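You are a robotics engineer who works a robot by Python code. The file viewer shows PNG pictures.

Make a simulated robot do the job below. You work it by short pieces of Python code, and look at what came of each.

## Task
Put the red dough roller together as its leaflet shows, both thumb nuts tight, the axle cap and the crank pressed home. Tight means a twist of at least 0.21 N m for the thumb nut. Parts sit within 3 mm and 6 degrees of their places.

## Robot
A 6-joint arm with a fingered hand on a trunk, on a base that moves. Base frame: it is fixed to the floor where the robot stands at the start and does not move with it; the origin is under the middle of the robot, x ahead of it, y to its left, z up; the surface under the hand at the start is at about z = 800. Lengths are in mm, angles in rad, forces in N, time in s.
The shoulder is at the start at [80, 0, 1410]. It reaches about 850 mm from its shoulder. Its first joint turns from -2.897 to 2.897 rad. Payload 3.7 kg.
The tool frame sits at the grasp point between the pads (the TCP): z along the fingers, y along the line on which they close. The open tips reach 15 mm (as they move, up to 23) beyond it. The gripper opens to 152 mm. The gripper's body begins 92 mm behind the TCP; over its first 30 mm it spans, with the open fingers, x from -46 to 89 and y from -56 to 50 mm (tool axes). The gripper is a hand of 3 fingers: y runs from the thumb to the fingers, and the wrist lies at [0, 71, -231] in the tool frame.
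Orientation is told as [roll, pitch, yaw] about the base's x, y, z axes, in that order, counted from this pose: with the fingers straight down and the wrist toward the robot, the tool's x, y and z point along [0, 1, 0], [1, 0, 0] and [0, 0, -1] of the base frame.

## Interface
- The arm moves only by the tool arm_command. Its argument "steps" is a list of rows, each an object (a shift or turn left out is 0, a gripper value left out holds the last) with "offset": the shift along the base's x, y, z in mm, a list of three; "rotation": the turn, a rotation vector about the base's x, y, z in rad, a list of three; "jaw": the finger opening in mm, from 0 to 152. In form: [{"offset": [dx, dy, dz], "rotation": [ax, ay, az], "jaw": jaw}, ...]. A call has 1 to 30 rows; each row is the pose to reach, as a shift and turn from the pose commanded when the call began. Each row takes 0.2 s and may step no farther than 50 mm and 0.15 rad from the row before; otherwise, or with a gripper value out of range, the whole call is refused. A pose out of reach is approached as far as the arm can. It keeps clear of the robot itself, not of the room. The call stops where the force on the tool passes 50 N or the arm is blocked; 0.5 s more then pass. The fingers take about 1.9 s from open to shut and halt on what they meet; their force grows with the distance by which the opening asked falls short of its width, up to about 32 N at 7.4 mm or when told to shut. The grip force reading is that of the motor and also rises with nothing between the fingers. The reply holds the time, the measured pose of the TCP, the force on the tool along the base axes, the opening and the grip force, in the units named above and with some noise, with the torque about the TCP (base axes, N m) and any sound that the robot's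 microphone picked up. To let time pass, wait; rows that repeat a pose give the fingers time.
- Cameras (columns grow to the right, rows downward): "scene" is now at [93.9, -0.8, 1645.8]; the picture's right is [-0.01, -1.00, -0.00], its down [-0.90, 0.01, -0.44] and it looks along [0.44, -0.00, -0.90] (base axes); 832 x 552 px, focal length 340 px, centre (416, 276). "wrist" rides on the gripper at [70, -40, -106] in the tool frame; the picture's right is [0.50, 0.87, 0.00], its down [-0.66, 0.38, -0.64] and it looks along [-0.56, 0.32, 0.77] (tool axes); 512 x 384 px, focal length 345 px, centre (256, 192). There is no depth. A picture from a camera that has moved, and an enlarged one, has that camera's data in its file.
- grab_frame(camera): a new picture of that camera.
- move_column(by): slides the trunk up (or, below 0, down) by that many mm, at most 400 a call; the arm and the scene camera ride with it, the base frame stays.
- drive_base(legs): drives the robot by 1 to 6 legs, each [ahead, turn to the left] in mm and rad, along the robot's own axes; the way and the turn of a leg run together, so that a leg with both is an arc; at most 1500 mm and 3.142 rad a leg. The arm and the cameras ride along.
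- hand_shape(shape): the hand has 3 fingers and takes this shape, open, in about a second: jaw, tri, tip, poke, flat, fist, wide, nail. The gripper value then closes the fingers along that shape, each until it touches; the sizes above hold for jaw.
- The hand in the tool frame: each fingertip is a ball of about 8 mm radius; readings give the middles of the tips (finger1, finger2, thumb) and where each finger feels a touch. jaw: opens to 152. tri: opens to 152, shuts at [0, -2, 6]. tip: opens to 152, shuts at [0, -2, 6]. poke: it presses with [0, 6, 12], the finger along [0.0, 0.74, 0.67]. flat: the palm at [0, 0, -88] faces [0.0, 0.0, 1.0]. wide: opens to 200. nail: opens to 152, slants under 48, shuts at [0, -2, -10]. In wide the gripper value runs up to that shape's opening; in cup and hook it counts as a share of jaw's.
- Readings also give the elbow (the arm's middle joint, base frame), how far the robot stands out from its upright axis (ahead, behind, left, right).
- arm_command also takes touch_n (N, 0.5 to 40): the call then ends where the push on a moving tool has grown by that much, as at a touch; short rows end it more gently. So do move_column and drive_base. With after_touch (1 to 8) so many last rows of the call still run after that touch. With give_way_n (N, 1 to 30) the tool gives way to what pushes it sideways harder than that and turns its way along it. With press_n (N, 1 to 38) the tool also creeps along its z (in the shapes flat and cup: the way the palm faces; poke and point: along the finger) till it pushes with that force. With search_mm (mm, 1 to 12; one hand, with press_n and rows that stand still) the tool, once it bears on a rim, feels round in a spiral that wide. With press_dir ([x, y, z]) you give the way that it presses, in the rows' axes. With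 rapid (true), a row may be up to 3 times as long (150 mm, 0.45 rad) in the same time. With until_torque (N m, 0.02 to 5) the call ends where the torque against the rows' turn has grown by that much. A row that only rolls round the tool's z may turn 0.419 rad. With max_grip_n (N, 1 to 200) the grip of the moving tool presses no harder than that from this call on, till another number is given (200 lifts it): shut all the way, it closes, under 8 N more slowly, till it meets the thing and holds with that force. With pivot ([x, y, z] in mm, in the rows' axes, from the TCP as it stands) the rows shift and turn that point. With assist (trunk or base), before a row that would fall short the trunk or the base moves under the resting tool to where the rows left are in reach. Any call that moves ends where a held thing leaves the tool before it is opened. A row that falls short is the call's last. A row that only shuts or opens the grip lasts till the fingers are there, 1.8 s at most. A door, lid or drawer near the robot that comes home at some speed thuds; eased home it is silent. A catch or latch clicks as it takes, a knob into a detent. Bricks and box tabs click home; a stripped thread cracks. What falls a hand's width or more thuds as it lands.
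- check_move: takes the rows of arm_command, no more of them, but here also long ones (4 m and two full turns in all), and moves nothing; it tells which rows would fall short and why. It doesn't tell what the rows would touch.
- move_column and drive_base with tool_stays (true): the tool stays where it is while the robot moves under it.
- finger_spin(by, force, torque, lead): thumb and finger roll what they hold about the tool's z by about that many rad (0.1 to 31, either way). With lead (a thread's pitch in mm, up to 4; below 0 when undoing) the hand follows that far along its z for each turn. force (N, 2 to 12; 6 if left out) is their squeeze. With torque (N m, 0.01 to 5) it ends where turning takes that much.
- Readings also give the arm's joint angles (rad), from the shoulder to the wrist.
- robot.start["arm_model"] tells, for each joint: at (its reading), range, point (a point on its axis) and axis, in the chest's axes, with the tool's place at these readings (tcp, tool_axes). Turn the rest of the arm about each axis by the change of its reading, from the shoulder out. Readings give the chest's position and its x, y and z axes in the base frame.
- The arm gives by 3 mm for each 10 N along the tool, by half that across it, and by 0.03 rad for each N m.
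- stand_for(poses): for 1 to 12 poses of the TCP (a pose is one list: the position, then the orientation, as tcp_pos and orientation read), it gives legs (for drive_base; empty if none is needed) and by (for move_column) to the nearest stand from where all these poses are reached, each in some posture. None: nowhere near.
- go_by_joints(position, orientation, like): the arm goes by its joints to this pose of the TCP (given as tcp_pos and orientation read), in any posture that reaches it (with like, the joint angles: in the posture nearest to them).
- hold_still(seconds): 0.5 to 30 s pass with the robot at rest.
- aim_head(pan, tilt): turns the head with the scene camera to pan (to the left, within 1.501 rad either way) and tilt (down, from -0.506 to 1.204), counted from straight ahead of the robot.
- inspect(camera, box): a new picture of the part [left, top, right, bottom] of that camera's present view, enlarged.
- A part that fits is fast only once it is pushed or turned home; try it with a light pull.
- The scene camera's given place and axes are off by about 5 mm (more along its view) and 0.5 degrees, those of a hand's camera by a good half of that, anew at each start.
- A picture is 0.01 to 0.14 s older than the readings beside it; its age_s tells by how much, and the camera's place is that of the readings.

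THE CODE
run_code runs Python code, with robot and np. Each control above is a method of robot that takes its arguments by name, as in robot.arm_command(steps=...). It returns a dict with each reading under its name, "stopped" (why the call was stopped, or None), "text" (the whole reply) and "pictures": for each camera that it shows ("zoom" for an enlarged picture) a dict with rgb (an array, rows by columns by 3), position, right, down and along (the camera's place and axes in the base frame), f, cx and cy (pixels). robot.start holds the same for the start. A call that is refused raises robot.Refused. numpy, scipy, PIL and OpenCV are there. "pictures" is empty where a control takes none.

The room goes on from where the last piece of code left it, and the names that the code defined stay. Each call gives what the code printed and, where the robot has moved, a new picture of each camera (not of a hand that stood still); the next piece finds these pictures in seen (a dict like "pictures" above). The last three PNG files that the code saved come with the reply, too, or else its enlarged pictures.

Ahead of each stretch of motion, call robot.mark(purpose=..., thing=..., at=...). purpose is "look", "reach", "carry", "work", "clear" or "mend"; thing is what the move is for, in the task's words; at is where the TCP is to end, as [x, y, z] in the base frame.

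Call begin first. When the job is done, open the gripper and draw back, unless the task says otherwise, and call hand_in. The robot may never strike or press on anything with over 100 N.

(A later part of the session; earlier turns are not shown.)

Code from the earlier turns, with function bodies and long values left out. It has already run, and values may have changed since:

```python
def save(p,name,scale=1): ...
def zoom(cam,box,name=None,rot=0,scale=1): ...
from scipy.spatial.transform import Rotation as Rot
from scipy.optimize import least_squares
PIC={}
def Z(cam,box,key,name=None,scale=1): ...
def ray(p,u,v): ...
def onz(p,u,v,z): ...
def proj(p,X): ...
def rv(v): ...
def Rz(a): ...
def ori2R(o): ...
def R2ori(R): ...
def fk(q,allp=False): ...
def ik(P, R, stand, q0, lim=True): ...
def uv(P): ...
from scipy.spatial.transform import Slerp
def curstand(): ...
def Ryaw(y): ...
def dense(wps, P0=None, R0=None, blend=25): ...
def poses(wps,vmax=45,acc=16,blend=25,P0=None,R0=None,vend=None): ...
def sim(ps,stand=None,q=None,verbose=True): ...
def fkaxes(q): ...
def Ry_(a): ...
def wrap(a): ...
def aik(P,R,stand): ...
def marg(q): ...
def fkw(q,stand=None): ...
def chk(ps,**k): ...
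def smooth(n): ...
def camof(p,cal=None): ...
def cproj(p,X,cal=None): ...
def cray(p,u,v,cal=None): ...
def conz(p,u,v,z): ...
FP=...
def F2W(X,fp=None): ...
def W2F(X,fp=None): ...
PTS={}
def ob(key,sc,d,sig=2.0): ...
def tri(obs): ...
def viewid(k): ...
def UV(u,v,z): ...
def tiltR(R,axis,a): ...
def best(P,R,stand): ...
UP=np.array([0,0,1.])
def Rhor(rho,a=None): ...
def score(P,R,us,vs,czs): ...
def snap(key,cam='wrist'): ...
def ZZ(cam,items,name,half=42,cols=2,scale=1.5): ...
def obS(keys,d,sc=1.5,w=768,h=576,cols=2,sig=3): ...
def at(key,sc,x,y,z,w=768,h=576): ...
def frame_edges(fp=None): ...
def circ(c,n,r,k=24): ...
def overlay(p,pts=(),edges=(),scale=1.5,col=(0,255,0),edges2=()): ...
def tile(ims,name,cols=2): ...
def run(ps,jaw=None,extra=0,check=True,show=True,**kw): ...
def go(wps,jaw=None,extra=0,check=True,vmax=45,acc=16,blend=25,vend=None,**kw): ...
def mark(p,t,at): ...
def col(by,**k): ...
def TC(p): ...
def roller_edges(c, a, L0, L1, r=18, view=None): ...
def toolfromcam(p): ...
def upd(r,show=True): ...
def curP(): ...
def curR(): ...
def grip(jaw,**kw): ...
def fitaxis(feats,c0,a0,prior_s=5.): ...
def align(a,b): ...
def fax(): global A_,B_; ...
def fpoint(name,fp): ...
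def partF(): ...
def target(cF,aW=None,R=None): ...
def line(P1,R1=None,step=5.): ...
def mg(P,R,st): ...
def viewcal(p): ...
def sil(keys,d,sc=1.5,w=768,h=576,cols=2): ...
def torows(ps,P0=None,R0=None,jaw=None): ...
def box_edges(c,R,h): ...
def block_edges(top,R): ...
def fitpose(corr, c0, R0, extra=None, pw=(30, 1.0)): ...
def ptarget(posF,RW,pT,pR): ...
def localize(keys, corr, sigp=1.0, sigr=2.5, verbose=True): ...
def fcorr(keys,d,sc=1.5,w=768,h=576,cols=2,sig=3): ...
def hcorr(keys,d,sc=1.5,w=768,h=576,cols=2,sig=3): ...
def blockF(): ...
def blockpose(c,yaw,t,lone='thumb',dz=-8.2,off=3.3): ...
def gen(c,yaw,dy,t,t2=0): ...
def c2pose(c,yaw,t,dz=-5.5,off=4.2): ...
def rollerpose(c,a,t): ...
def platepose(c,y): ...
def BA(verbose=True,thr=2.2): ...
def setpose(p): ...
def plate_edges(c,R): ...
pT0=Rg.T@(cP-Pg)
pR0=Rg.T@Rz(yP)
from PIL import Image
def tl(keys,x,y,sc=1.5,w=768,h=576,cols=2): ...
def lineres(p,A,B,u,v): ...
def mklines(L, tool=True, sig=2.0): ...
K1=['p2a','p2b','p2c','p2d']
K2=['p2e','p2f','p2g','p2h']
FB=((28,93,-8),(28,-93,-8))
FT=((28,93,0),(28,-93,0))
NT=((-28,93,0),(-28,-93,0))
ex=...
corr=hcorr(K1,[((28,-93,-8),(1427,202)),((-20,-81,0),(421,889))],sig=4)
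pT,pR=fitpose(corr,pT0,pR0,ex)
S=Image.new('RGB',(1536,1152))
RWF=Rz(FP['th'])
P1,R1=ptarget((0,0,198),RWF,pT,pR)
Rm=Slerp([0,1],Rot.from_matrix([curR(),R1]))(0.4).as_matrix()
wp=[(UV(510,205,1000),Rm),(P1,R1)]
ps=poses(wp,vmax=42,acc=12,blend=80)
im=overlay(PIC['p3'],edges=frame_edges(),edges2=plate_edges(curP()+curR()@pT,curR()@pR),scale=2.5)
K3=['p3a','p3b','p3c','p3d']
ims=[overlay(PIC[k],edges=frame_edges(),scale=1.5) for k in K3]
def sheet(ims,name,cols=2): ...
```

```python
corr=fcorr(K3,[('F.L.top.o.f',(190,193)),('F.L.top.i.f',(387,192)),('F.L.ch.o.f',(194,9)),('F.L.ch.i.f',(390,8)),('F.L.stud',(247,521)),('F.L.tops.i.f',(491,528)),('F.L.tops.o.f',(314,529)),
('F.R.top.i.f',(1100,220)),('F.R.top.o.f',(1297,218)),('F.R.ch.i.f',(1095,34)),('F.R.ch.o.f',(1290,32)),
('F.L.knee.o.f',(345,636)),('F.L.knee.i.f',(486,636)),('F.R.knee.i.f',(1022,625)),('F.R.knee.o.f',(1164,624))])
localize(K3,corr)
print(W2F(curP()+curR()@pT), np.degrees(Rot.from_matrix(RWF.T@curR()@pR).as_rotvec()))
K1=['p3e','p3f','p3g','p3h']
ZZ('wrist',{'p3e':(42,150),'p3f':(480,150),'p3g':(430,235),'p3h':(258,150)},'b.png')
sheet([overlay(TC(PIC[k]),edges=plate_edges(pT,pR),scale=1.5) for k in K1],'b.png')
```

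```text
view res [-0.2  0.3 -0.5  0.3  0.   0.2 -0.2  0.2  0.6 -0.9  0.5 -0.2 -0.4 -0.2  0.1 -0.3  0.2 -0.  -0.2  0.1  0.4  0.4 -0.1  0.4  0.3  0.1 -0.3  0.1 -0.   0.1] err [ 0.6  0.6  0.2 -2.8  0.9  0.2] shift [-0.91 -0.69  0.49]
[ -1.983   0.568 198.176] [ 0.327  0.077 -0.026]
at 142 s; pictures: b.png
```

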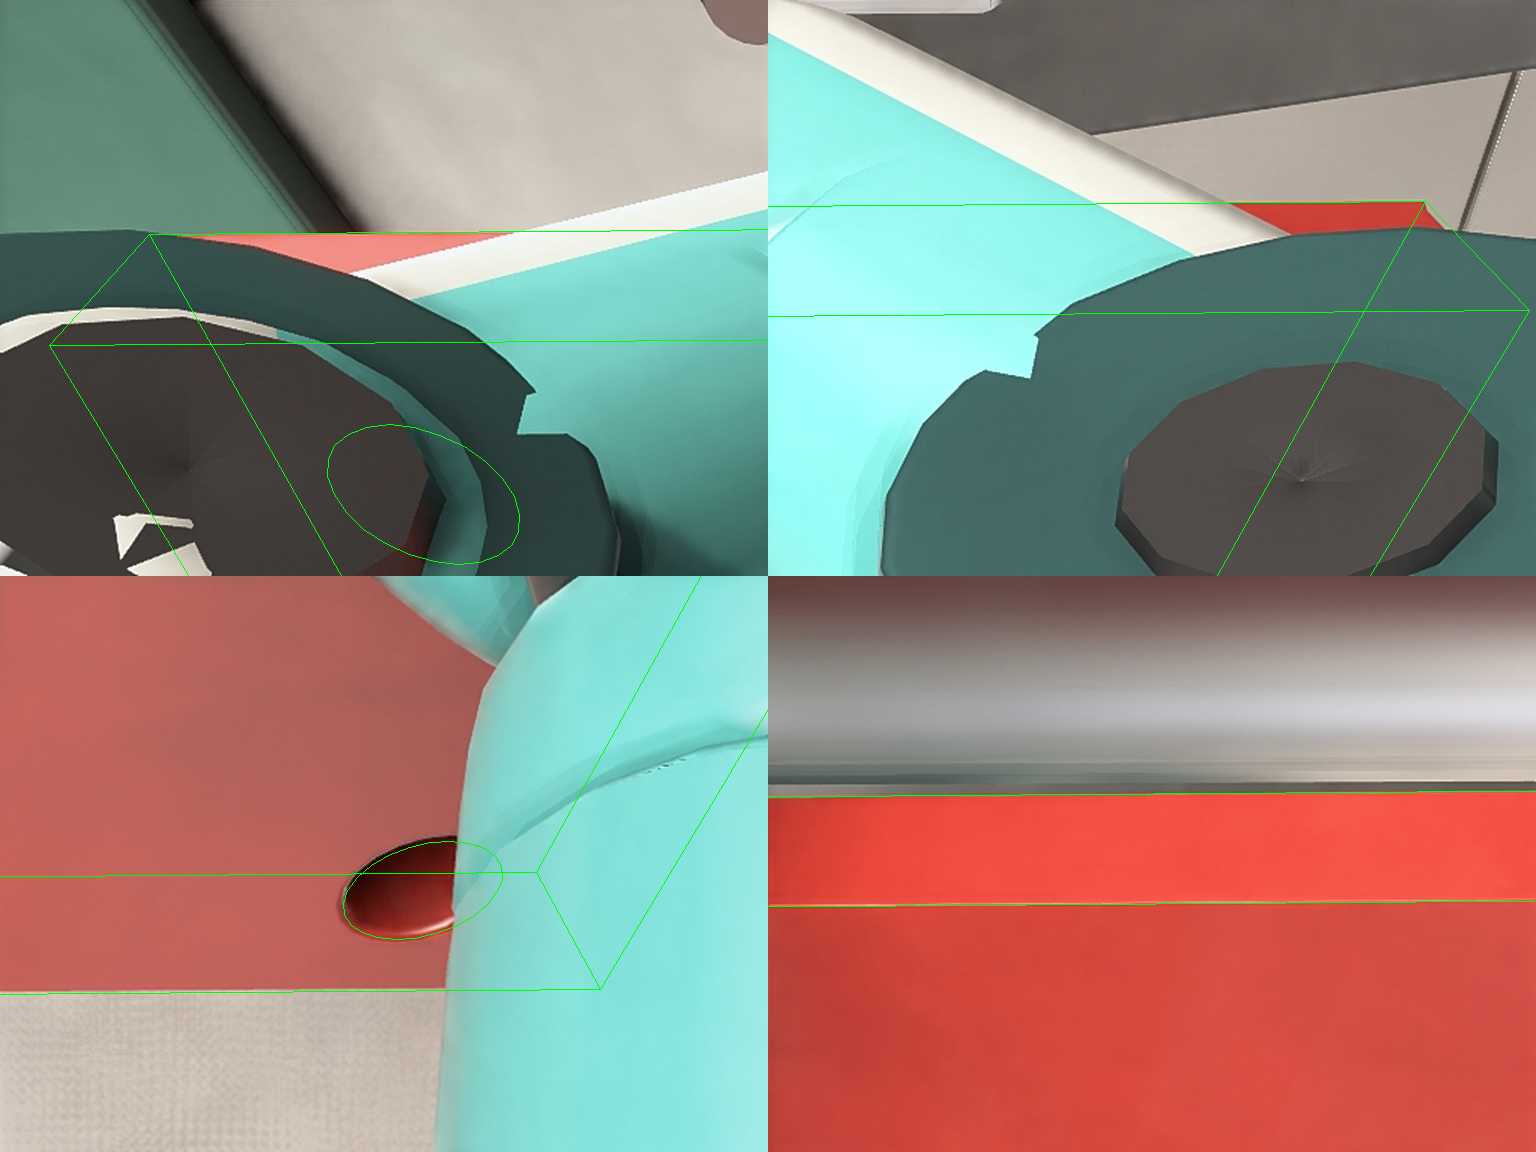

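```python
P1,R1=ptarget((0,0,175),RWF,pT,pR)
mark('carry','top plate',ptarget((0,0,152.5),RWF,pT,pR)[0])
r=run(line(P1,R1,step=6),extra=1)
snap('p4')
im=overlay(PIC['p4'],edges=frame_edges(),edges2=plate_edges(curP()+curR()@pT,curR()@pR),scale=2.5); im.save('a.png')
def fz(names,cam='wrist',key='p4'):
    return [tuple(cproj(PIC[key],F2W(fpoint(n,FP)) if isinstance(n,str) else n)[0]) for n in names]
c=fz(['F.L.top.o.f','F.R.top.o.f','F.L.knee.i.f','F.R.knee.i.f']); print(c)
K3=['p4a','p4b','p4c','p4d']
ZZ('wrist',dict(zip(K3,[(c[0][0]+10,c[0][1]+10),(c[1][0]-10,c[1][1]),c[2],c[3]])),'b.png',half=48)
```

```text
t 143.5 stop: None | P [ 447.1 -209.6  984. ] ori [-0.018 -0.022 -2.574] F [-1.0, 0.4, -2.6] T [-0.02, -0.01, -0.02] w 64.8 gf 13.9
    {'touch': [[24.8, 20.2, 4.5], [-37.9, 21.8, 6.2], [-5.4, -32.2, 4.5]], "joints allow a turn about the tool's z of": [1.222, -0.349]}
[(np.float64(53.462366229135824), np.float64(107.5180520774963)), (np.float64(457.6719726977641), np.float64(104.49910249710042)), (np.float64(131.33113772307019), np.float64(23.65276878115597)), (np.float64(378.0492306376541), np.float64(21.938814347164822))]
at 144 s; pictures: scene, wrist, a.png, b.png
```

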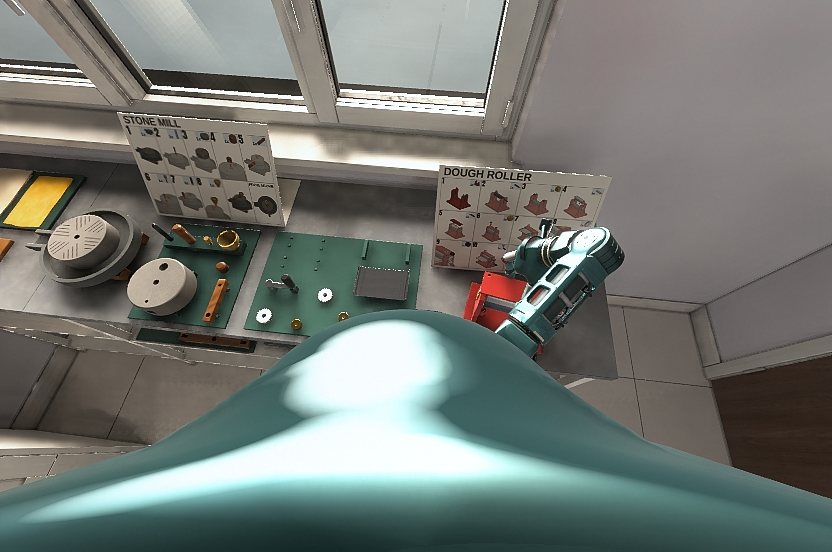

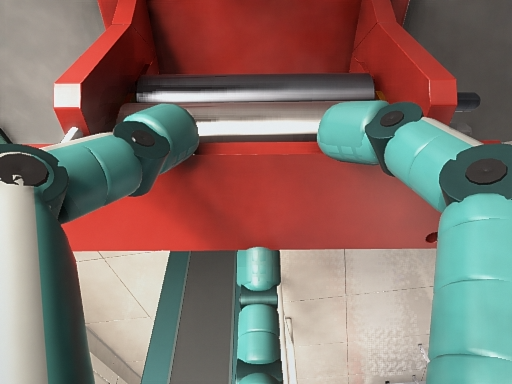

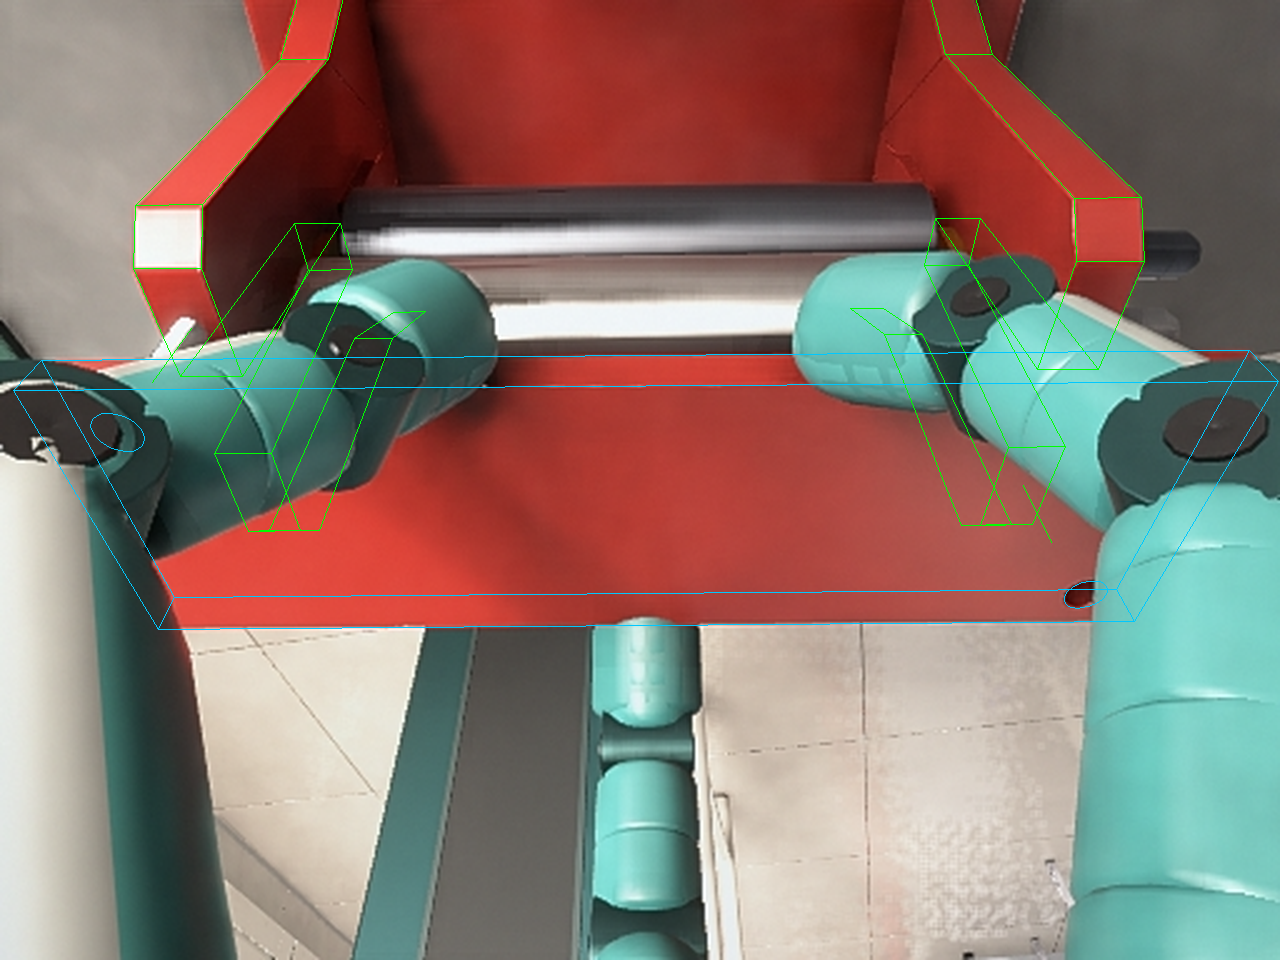

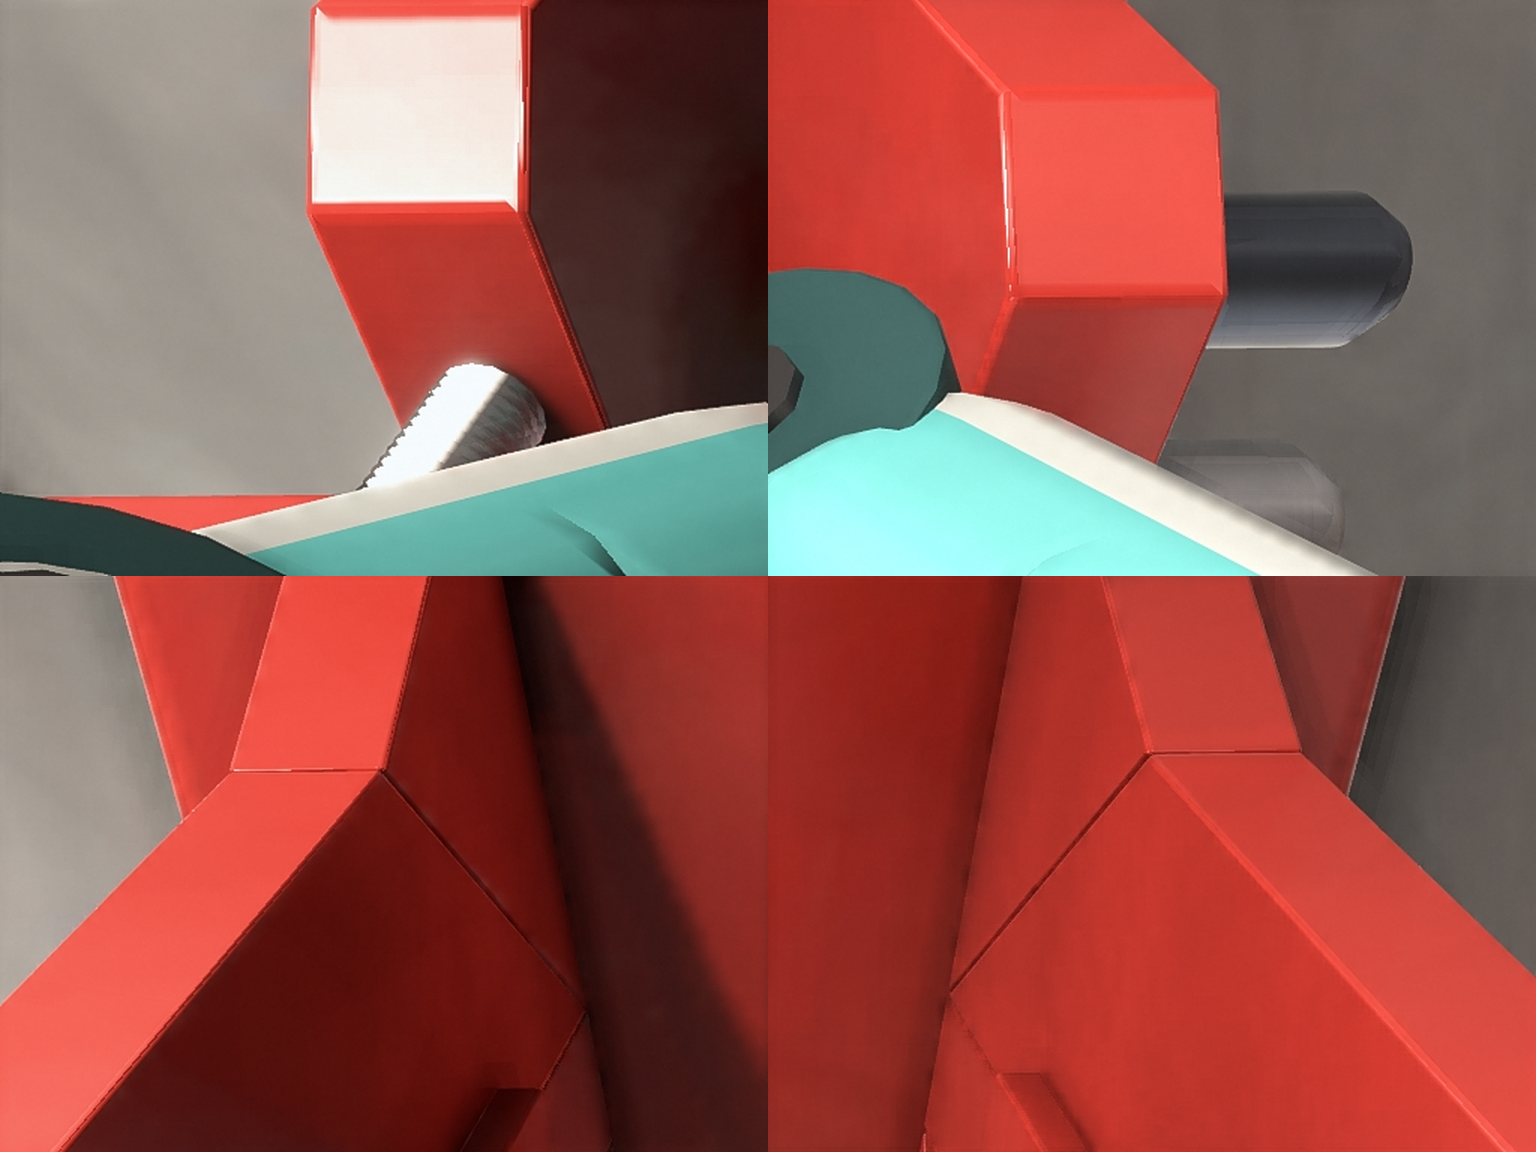

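```python
corr=fcorr(K3,[('F.L.top.o.f',(309,211)),('F.L.top.i.f',(526,210)),('F.L.ch.o.f',(312,8)),('F.L.ch.i.f',(531,7)),
('F.R.top.i.f',(1012,298)),('F.R.top.o.f',(1226,296)),('F.R.ch.i.f',(1004,91)),('F.R.ch.o.f',(1217,89)),
('F.L.knee.o.f',(232,770)),('F.L.knee.i.f',(384,769)),('F.R.knee.i.f',(1150,753)),('F.R.knee.o.f',(1301,751))])
localize(K3,corr)
def plF(): return W2F(curP()+curR()@pT).round(2), np.degrees(Rot.from_matrix(RWF.T@curR()@pR).as_rotvec()).round(2)
print(plF())
e=plF()[0]
if np.hypot(e[0],e[1])<2:
    P1,R1=ptarget((0,0,172),RWF,pT,pR); P2,R2=ptarget((0,0,150.5),RWF,pT,pR)
    ps=[(P1,R1)]+[(P1+(P2-P1)*k/7,R1) for k in range(1,8)]
    r=run(ps,touch_n=3)
    print(plF())
```

```text
view res [-0.1  0.2 -0.2 -0.1  0.6 -0.1 -0.5 -0.4 -0.2 -0.6  0.3 -0.6 -0.3  0.7  0.2  0.7  0.   0.2  0.3  0.1 -0.1 -0.1  0.2  0.1] err [-0.1 -0.4 -0.2 -1.   0.5  1.7] shift [ 0.3   0.04 -0.01]
(array([  1.09,  -0.78, 175.55]), array([-0.13, -0.09, -0.03]))
t 145.9 stop: stopped in row 8: the force on the tool changed by as much as was asked; the commanded pose now lies on the row's line, as far along as the tool got | P [ 447.8 -209.2  961. ] ori [-0.019 -0.023 -2.573] F [-0.8, -0.1, -1.6] T [-0.02, -0.03, -0.01] w 64.7 gf 14.1
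    {'touch': [[25.5, 20.2, 5.0], [-38.9, 21.5, 6.6], [-4.3, -31.0, 4.9]], "joints allow a turn about the tool's z of": [1.222, -0.524], 'stopped in row 8': "the force on the tool changed by as much as was asked; the commanded pose now lies on the row's line, as far along as the tool got"}
(array([  1.26,  -0.22, 152.58]), array([-0.08, -0.06,  0.07]))
at 146 s; pictures: scene, wrist
```

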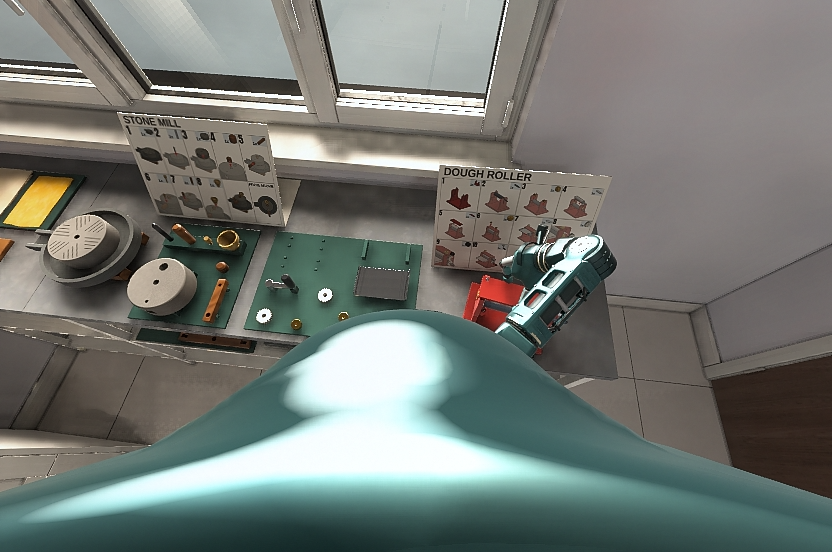

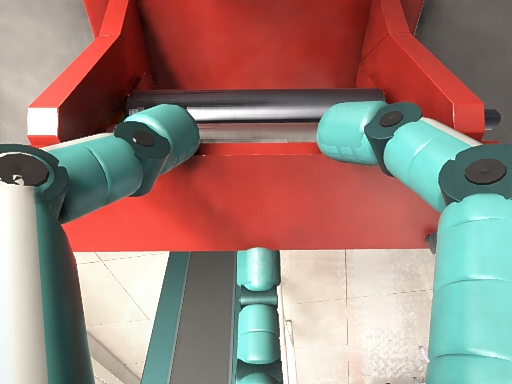

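```python
ZZ('wrist',{'p5a':(430,235),'p5b':(45,130)},'b.png',half=48)
print({k:v for k,v in PTS.items() if 'nut' in k.lower()})
st=curstand(); print(st)
for name,P in [('nut2',UV(419.4,369.7,828)),('nut1',UV(385.5,492.1,828)),('nut2h',UV(419.4,369.7,900)),('sL',F2W((19.9,81,178))),('sLh',F2W((19.9,81,200))),('sR',F2W((-19.9,-81,178))),('sRh',F2W((-19.9,-81,200)))]:
    print(name,P.round(0),[(y,mg(P,Ryaw(np.radians(y)),st)) for y in (-90,-105,-120,-135,-150,-165,-180,-195)])
```

```text
{'nut2': array([507.875, 233.228, 828.008]), 'nut1': array([510.617, 360.138, 827.9  ])}
(81.0, 114.3, np.float64(-0.18209843596232225), 1469.2)
nut2 [508. 233. 828.] [(-90, (0.7, 1.18, 1.6)), (-105, (0.86, 1.26, 1.8)), (-120, (0.91, 1.32, 2.1)), (-135, (0.57, 1.36, 2.4)), (-150, (0.15, 1.39, 2.9)), (-165, (0.05, 1.39, -3.0)), (-180, (0.49, 1.37, -2.5)), (-195, (0.84, 1.33, -2.2))]
nut1 [511. 360. 828.] [(-90, (0.88, 0.92, 1.8)), (-105, (0.94, 1.01, 2.1)), (-120, (0.58, 1.08, 2.4)), (-135, (0.14, 1.11, 2.9)), (-150, (0.08, 1.11, -2.9)), (-165, (0.53, 1.08, -2.5)), (-180, (0.9, 1.02, -2.1)), (-195, (0.9, 0.93, -1.8))]
nut2h [508. 233. 900.] [(-90, (0.47, 1.51, 1.8)), (-105, (0.63, 1.58, 2.0)), (-120, (0.74, 1.64, 2.3)), (-135, (0.44, 1.68, 2.6)), (-150, (0.09, 1.7, 2.9)), (-165, (0.01, 1.7, -3.0)), (-180, (0.37, 1.68, -2.6)), (-195, (0.68, 1.65, -2.3))]
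sL [ 487. -138.  987.] [(-90, (-0.24, 1.36, 1.1)), (-105, (-0.12, 1.44, 1.4)), (-120, (0.01, 1.52, 1.6)), (-135, (0.15, 1.61, 1.8)), (-150, (0.29, 1.69, 2.0)), (-165, (0.43, 1.76, 2.2)), (-180, (0.53, 1.81, 2.5)), (-195, (0.27, 1.85, 2.7))]
sLh [ 487. -138. 1009.] [(-90, (-0.3, 1.42, 1.2)), (-105, (-0.18, 1.5, 1.4)), (-120, (-0.05, 1.58, 1.6)), (-135, (0.09, 1.67, 1.9)), (-150, (0.23, 1.74, 2.1)), (-165, (0.36, 1.82, 2.3)), (-180, (0.47, 1.87, 2.5)), (-195, (0.24, 1.91, 2.8))]
sR [ 377. -264.  987.] [(-90, (-0.33, 1.14, 0.7)), (-105, (-0.25, 1.21, 0.9)), (-120, (-0.15, 1.29, 1.2)), (-135, (-0.03, 1.38, 1.4)), (-150, (0.1, 1.47, 1.7)), (-165, (0.24, 1.56, 1.9)), (-180, (0.38, 1.64, 2.1)), (-195, (0.51, 1.71, 2.3))]
sRh [ 377. -264. 1009.] [(-90, (-0.41, 1.21, 0.7)), (-105, (-0.32, 1.28, 1.0)), (-120, (-0.21, 1.35, 1.3)), (-135, (-0.09, 1.44, 1.5)), (-150, (0.05, 1.53, 1.7)), (-165, (0.18, 1.62, 1.9)), (-180, (0.32, 1.7, 2.1)), (-195, (0.44, 1.77, 2.4))]
at 146 s; pictures: b.png
```

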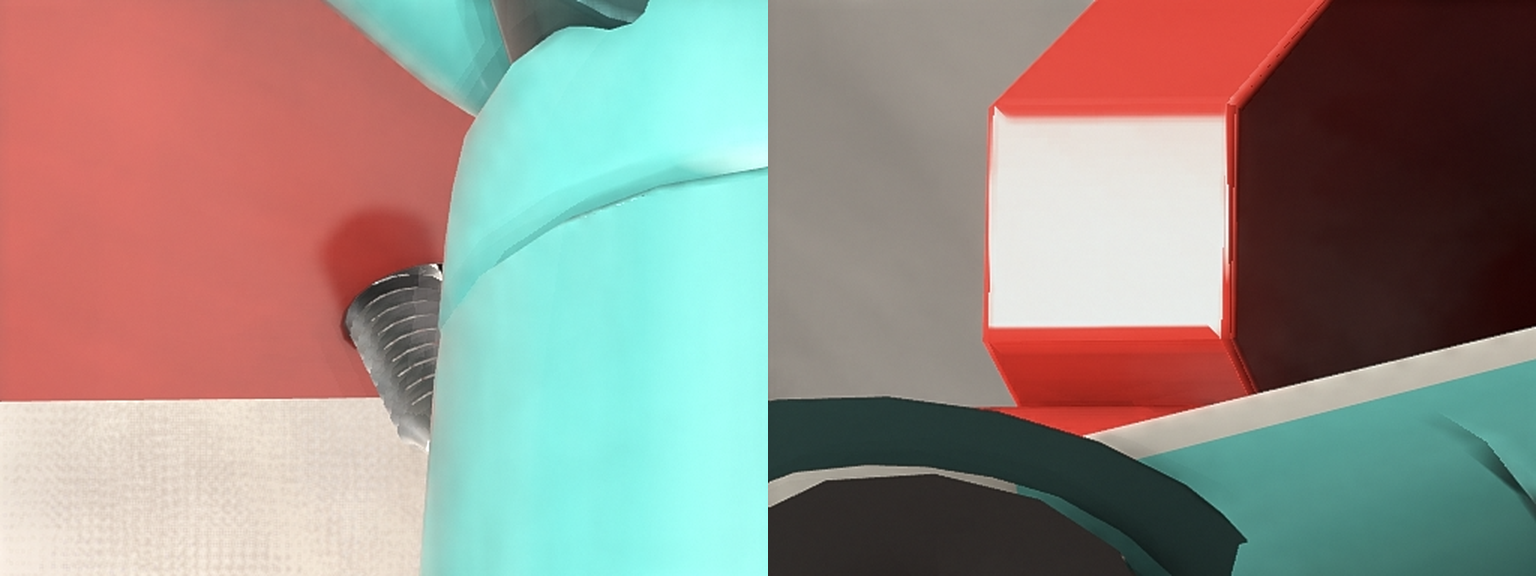

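```python
mark('clear','top plate',curP()+[0,0,40])
r=upd(robot.hand_shape(shape='tip')); print(r['fingertips'])
Rn=Ryaw(np.radians(-115))
Pn=PTS['nut2']+[0,0,42]
P0=curP();R0=curR()
wp=[(P0+[0,0,42],R0),(UV(455,130,1000),Ryaw(np.radians(-135))),(Pn+[0,0,45],Rn),(Pn,Rn)]
ps=poses(wp,vmax=46,acc=15,blend=45)
print(len(ps),[tuple(int(x) for x in uv(p[0])) for p in ps],[mg(p[0],p[1],curstand())[0] for p in ps])
mark('reach','thumb nut',PTS['nut2'])
r=run(ps,jaw=(4,48),extra=1); print(r['fingertips'])
snap('n0')
c=cproj(PIC['n0'],PTS['nut2']-[0,0,6])[0]; print(c)
p=Z('wrist',[round(c[0]-48),round(c[1]-36),round(c[0]+48),round(c[1]+36)],'n0z')
overlay(p,edges=circ(PTS['nut2'],UP,14),pts=[PTS['nut2']],scale=2).save('a.png')
```

```text
t 146.8 stop: None | P [ 447.9 -209.6  960.8] ori [-0.018 -0.023 -2.573] F [0.3, 0.1, -0.1] T [0.01, -0.02, -0.01] w 140.3 gf 0.0
[[72.2, 40.8, 6.9], [-70.6, 41.2, 7.4], [-0.1, -81.1, 8.0]]
14 [(489, -71, 975), (486, -56, 995), (479, -14, 1002), (472, 28, 1001), (465, 72, 1000), (457, 115, 998), (451, 158, 989), (444, 199, 975), (438, 240, 960), (432, 281, 946), (426, 322, 931), (421, 358, 908), (419, 369, 884), (419, 369, 870)] [0.21, 0.15, 0.12, 0.13, 0.15, 0.18, 0.25, 0.33, 0.41, 0.5, 0.58, 0.69, 0.78, 0.83]
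t 150.3 stop: None | P [507.7 233.3 869. ] ori [-0.001  0.001 -2.003] F [0.8, 0.5, 0.2] T [0.01, -0.02, -0.01] w 48.1 gf 0.1
    {"joints allow a turn about the tool's z of": [0.698, -1.745]}
[[25.3, 15.1, 5.9], [-26.0, 15.1, 6.3], [-0.5, -33.4, 5.8]]
[258.438 118.932]
at 150 s; pictures: scene, wrist, a.png
```

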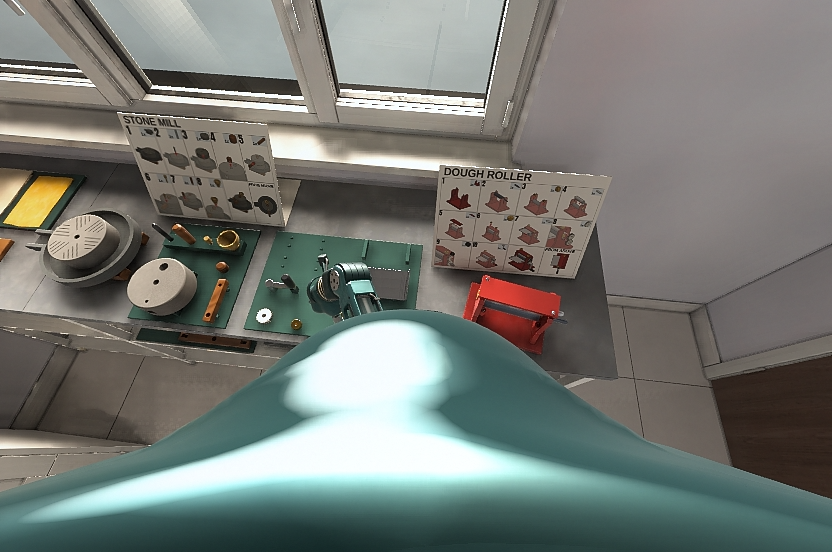

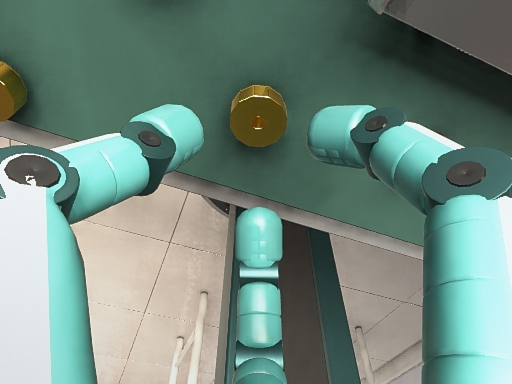

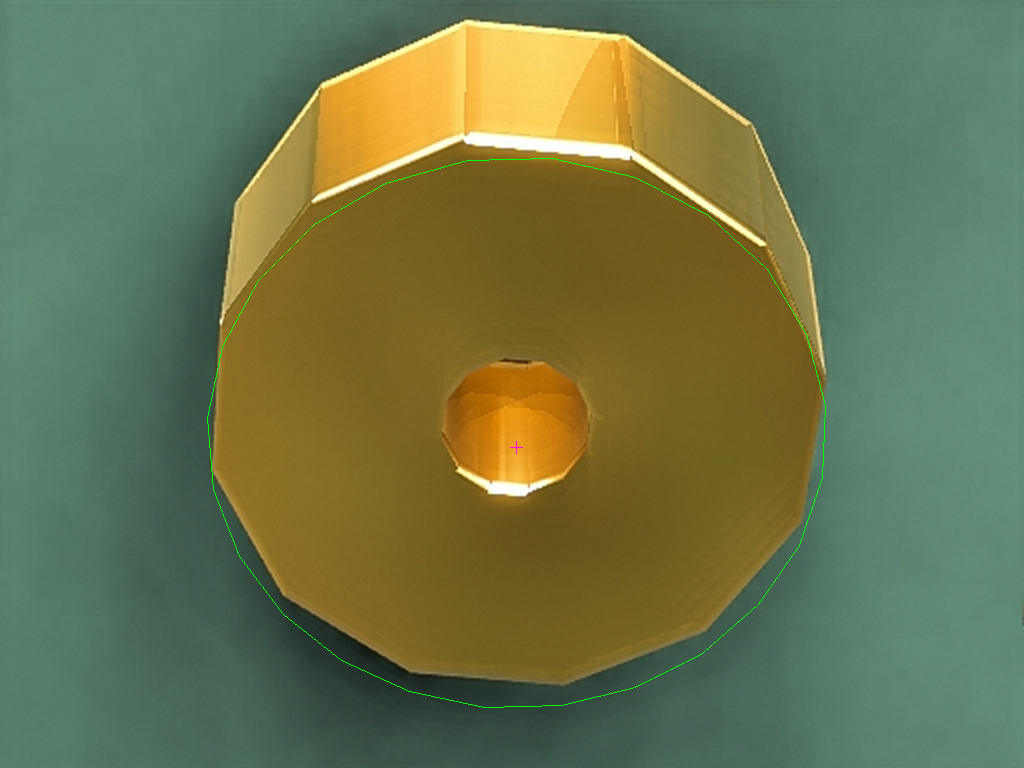

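```python
def fitnut(p,top,bot,c0,sc=2.,zs=0.5,tilt=False,R0=np.eye(3)):
    # top: dict idx->(x,y) going clockwise in the picture; bot likewise
    def mod(x):
        R=rv(np.r_[x[6:8],0]*(1 if tilt else 0))@R0
        V=lambda i,dz: c0+x[:3]+R@np.array([x[3]*np.cos(x[4]-i*np.pi/6),x[3]*np.sin(x[4]-i*np.pi/6),-dz])
        return V,R
    def f(x):
        V,R=mod(x); res=[]
        for i,q in top.items(): res+=list((cproj(p,V(i,0),viewcal(p))[0]-np.array(q)/sc)/1.5)
        for i,q in bot.items(): res+=list((cproj(p,V(i,x[5]),viewcal(p))[0]-np.array(q)/sc)/1.5)
        return np.r_[res,x[2]/zs,x[6:8]*1]
    best=None
    for a in np.arange(0,6.28,1.05):
        s=least_squares(f,[0,0,0,14,a,10,0,0])
        if best is None or s.cost<best.cost: best=s
    x=best.x; print('res',best.fun.round(1)); return c0+x[:3],x[3],x[4],x[5],mod(x)[1]
top=dict(enumerate([(466,137),(630,156),(766,243),(826,375),(801,523),(706,630),(566,684),(413,671),(284,594),(213,467),(223,320),(313,201)]))
bot={0:(468,20),1:(624,36),2:(753,124),3:(809,255),11:(321,88),10:(237,205)}
cN,rN,aN,hN,_=fitnut(PIC['n0z'],top,bot,PTS['nut2'])
print(cN,rN,np.degrees(aN),hN)
th=curR()@[0,-1,0]; print('thumb dir',np.degrees(np.arctan2(th[1],th[0])), 'offset from flat', (np.degrees(np.arctan2(th[1],th[0])-aN))%30-15)
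```

```text
res [-0.5 -0.3  0.9 -1.4 -0.1 -0.1 -0.1  1.3  0.1 -1.1 -0.3 -0.2 -0.6 -0.3 -0.2 -0.2  0.4 -0.1  0.3  0.6 -0.4  1.7 -0.2  0.1 -0.4  0.5  0.7  0.2 -0.3  0.2  0.1
  0.5  0.7 -1.1 -0.1 -0.2 -0.   0.   0. ]
[509.059 233.329 828.008] -13.942325100226485 194.56350450685028 11.85175066984008
thumb dir 65.23606381893924 offset from flat 5.672559312088936
at 150 s; pictures: none, as the robot has not moved
```

```python
Rg=Ryaw(np.radians(-114.76-5.67))
Pg=cN+[0,0,0.5]-Rg@np.array([0,-2.2,0])
mark('reach','thumb nut',Pg)
ps=poses([(Pg+[0,0,12],Rg),(Pg,Rg)],vmax=20,acc=9,blend=8)
r=run(ps,jaw=(1,38),extra=1); print(r['fingertips'])
snap('n1')
c=cproj(PIC['n1'],cN-[0,0,6])[0]
p=Z('wrist',[round(c[0]-64),round(c[1]-48),round(c[0]+64),round(c[1]+48)],'n1z')
overlay(p,edges=circ(cN,UP,14),pts=[cN],scale=2).save('a.png')
print(curR().T@(cN-curP()))
```

```text
t 151.7 stop: None | P [507.9 231.2 829.6] ori [-0.003  0.001 -2.106] F [-0.2, -0.7, -0.3] T [-0.01, 0.0, 0.0] w 37.3 gf 0.0
    {"joints allow a turn about the tool's z of": [0.524, -5.411]}
[[22.5, 12.0, 6.0], [-22.8, 13.3, 6.1], [0.0, -27.3, 5.9]]
[-0.084 -2.386  1.602]
at 152 s; pictures: scene, wrist, a.png
```

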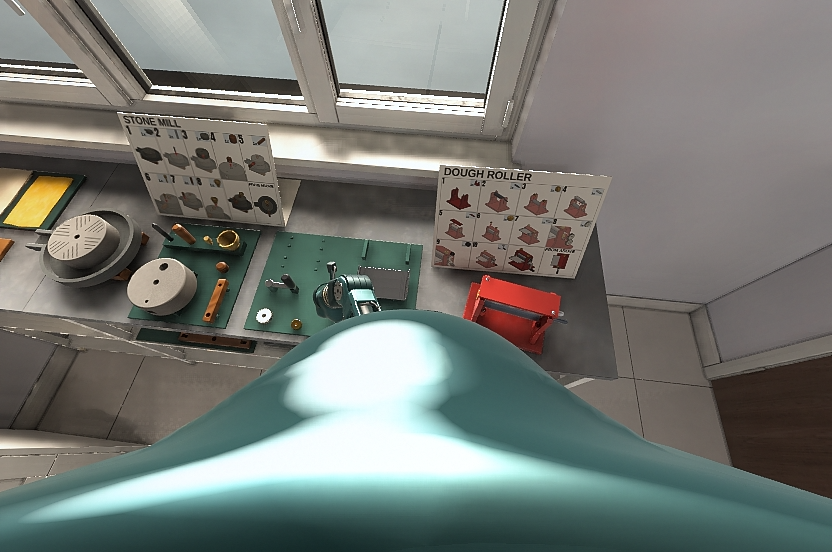

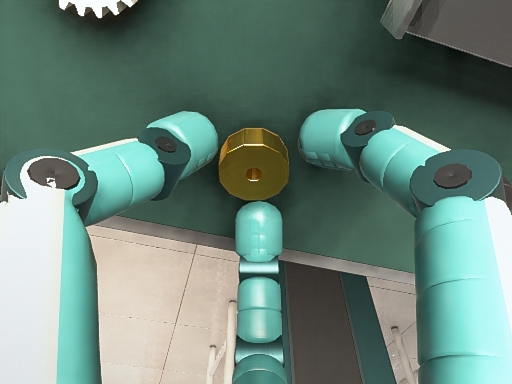

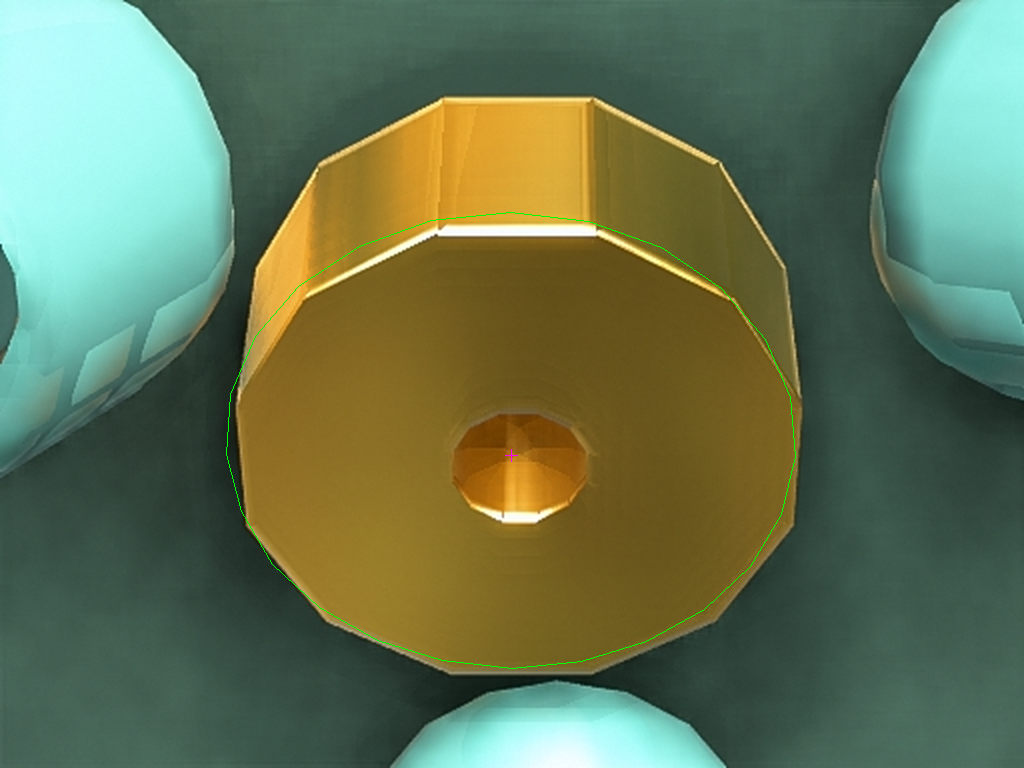

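```python
r=upd(robot.arm_command(steps=[{'jaw':0.}]*2,max_grip_n=7)); print(r['fingertips'])
snap('n2')
p=Z('wrist',[258-64,168-48,258+64,168+48],'n2z')
Image.fromarray(p['rgb']).resize((1024,768),Image.LANCZOS).save('a.png')
```

```text
t 152.9 stop: None | P [507.7 231.4 829.4] ori [-0.004  0.001 -2.105] F [0.2, 0.0, -0.3] T [0.03, 0.0, 0.01] w 22.9 gf 7.0
    {'mean force': [0.09, 0.19, 0.34], 'touch': [[10.9, 7.1, 5.9], [-10.4, 6.1, 5.7], [0.9, -14.8, 6.1]], "joints allow a turn about the tool's z of": [0.524, -5.411]}
[[16.4, 10.7, 6.3], [-16.2, 9.1, 6.1], [-0.1, -21.2, 6.4]]
at 153 s; pictures: scene, wrist, a.png
```

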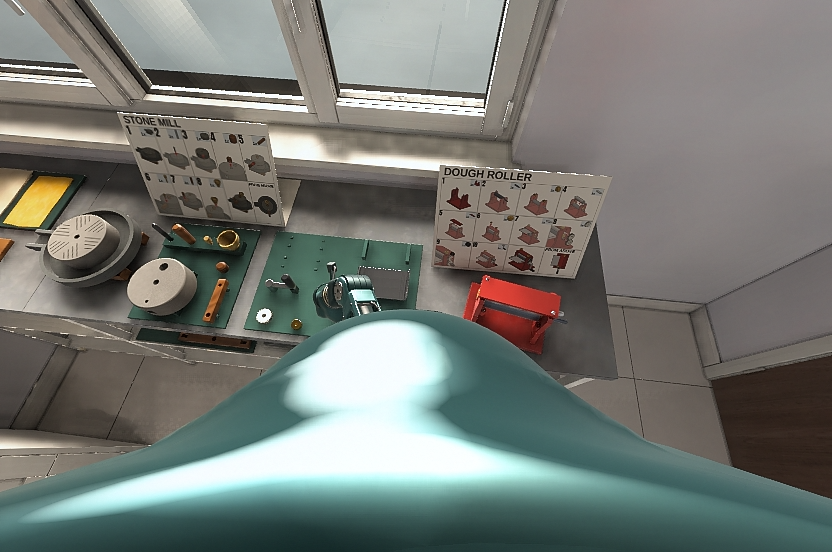

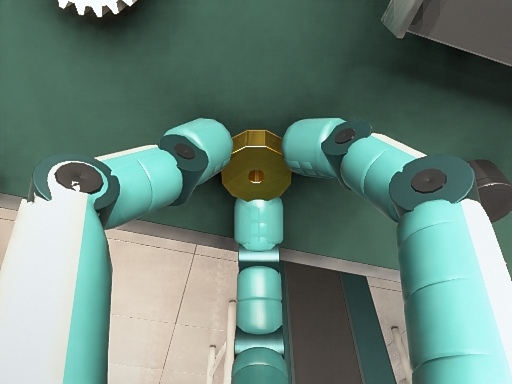

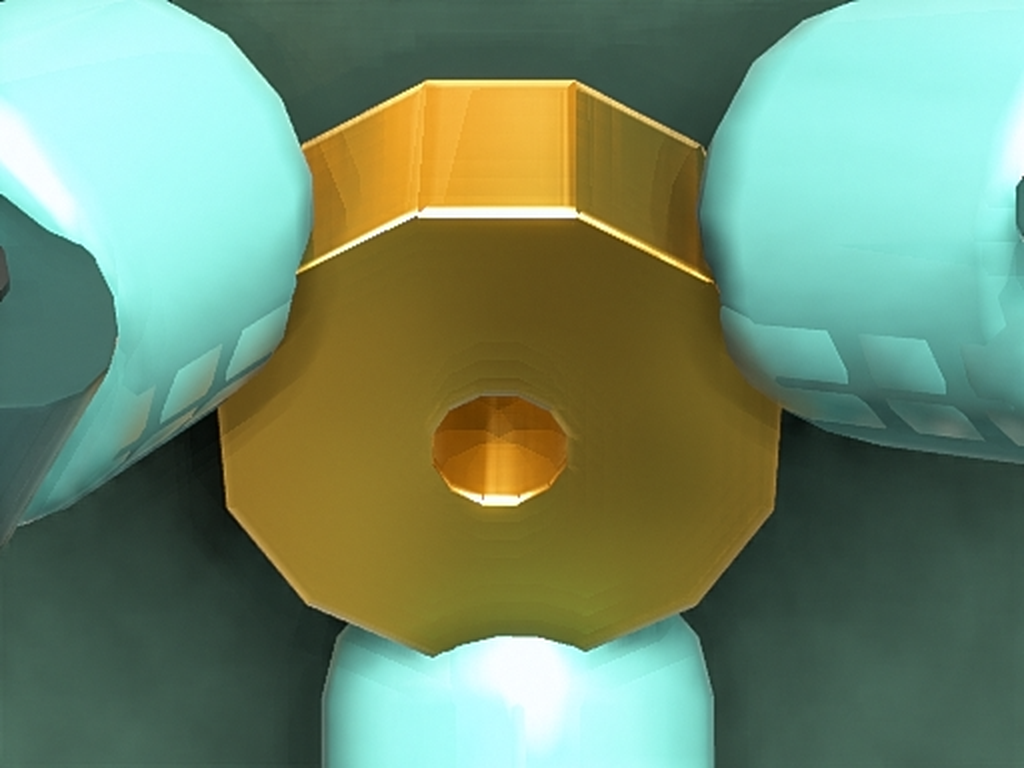

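```python
def nutpts(R0):
    return lambda i,dz:(13.94*np.cos(np.radians(15)-i*np.pi/6),13.94*np.sin(np.radians(15)-i*np.pi/6),-dz)
NV=nutpts(None)
# local frame of the nut in the hand: x toward the camera side, z up (like the plate's pR0)
def nutfit(key,top,bot,hole=None,sc=2.):
    corr=[(NV(i,0),TC(PIC[key]),x/sc,y/sc,1.5) for i,(x,y) in top.items()]+[(NV(i,11.85),TC(PIC[key]),x/sc,y/sc,1.5) for i,(x,y) in bot.items()]
    if hole: corr.append(((0,0,0),TC(PIC[key]),hole[0]/sc,hole[1]/sc,1.5))
    c,R=fitpose(corr,np.array([0,-1.5,1.4]),pR0)
    print(c,np.degrees(Rot.from_matrix(pR0.T@R).as_rotvec())); return c,R
nT,nR=nutfit('n2z',{0:(418,212),1:(578,212),2:(713,283),4:(774,508),5:(698,603),6:(588,652),7:(431,655),8:(307,603),9:(227,507)},{0:(425,80),1:(576,80),2:(702,147)})
def ntarget(posF,yaw,level=True):
    R=Ryaw(yaw)
    if level: R=align(R@nR[:,2],UP)@R
    return F2W(posF)-R@nT,R
yL=FP['th']-np.radians(120)
P1,R1=ntarget((19.95,81,161.3+17.3+12),yL)
P0=curP();R0=curR()
wp=[(P0+[0,0,70],R0),(UV(470,170,1000),Ryaw(np.radians(-137))),(P1+[0,0,10],R1),(P1,R1)]
ps=poses(wp,vmax=46,acc=14,blend=55,vend=9)
print(P1,R2ori(R1),len(ps),[tuple(int(x) for x in uv(p[0])) for p in ps],[mg(p[0],p[1],curstand())[0] for p in ps])
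```

```text
res [-0.2  0.7 -0.4  0.6 -0.2 -1.1  0.8 -0.3  0.2  0.  -4.4  1.3  1.3  0.2  1.  -0.1  0.8  0.1  0.7 -0.  -0.  -0.2  0.2 -1.3] sd [0.237 0.149 0.389 0.008 0.008 0.004]
[ 0.939 -1.262 -0.888] [-0.917 -0.133  0.687]
[ 485.61  -138.216  998.779] [-0.01   0.013 -2.573] 14 [(419, 367, 842), (419, 367, 868), (424, 348, 901), (433, 315, 926), (442, 278, 944), (452, 241, 963), (461, 203, 982), (471, 164, 995), (480, 123, 1002), (488, 82, 1004), (495, 50, 1005), (501, 25, 1006), (504, 9, 1005), (505, 7, 998)] [0.86, 0.8, 0.75, 0.65, 0.56, 0.46, 0.37, 0.3, 0.25, 0.23, 0.21, 0.21, 0.21, 0.23]
at 153 s; pictures: none, as the robot has not moved
```

```python
nT,nR=nutfit('n2z',{0:(418,212),1:(578,212),2:(713,283),4:(774,508),5:(698,603),7:(431,655),8:(307,603),9:(227,507)},{0:(425,80),1:(576,80),2:(702,147)},hole=(500,447))
P1,R1=ntarget((19.95,81,161.3+18+12),yL,level=False)
wp=[(P0+[0,0,80],R0),(UV(470,170,1000),Ryaw(np.radians(-137))),(P1+[0,0,8],R1),(P1,R1)]
ps=poses(wp,vmax=46,acc=14,blend=55,vend=9)
mark('carry','thumb nut',F2W((19.95,81,178)))
r=run(ps,extra=1)
snap('n3')
overlay(PIC['n3'],edges=frame_edges(),edges2=plate_edges(F2W((0,0,152.5)),RWF),scale=2.5).save('a.png')
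```

```text
res [ 0.1  0.3 -0.1  0.4 -0.1 -1.   0.   0.  -0.8  0.3  0.2  0.3  0.  -0.1  0.2 -0.2  0.7 -0.  -0.1  0.  -0.1 -0.8 -0.   0.7] sd [0.239 0.149 0.39  0.008 0.008 0.005]
[ 0.881 -1.302 -0.835] [-0.668  0.133  0.234]
t 156.1 stop: None | P [ 486.  -137.7  998.8] ori [ 0.002 -0.005 -2.572] F [-0.1, 0.2, -1.0] T [0.01, -0.01, 0.02] w 23.0 gf 7.1
    {'touch': [[10.9, 6.7, 6.1], [-11.2, 6.4, 6.5], [0.3, -14.9, 6.1]], "joints allow a turn about the tool's z of": [1.047, -0.349]}
at 156 s; pictures: scene, wrist, a.png
```

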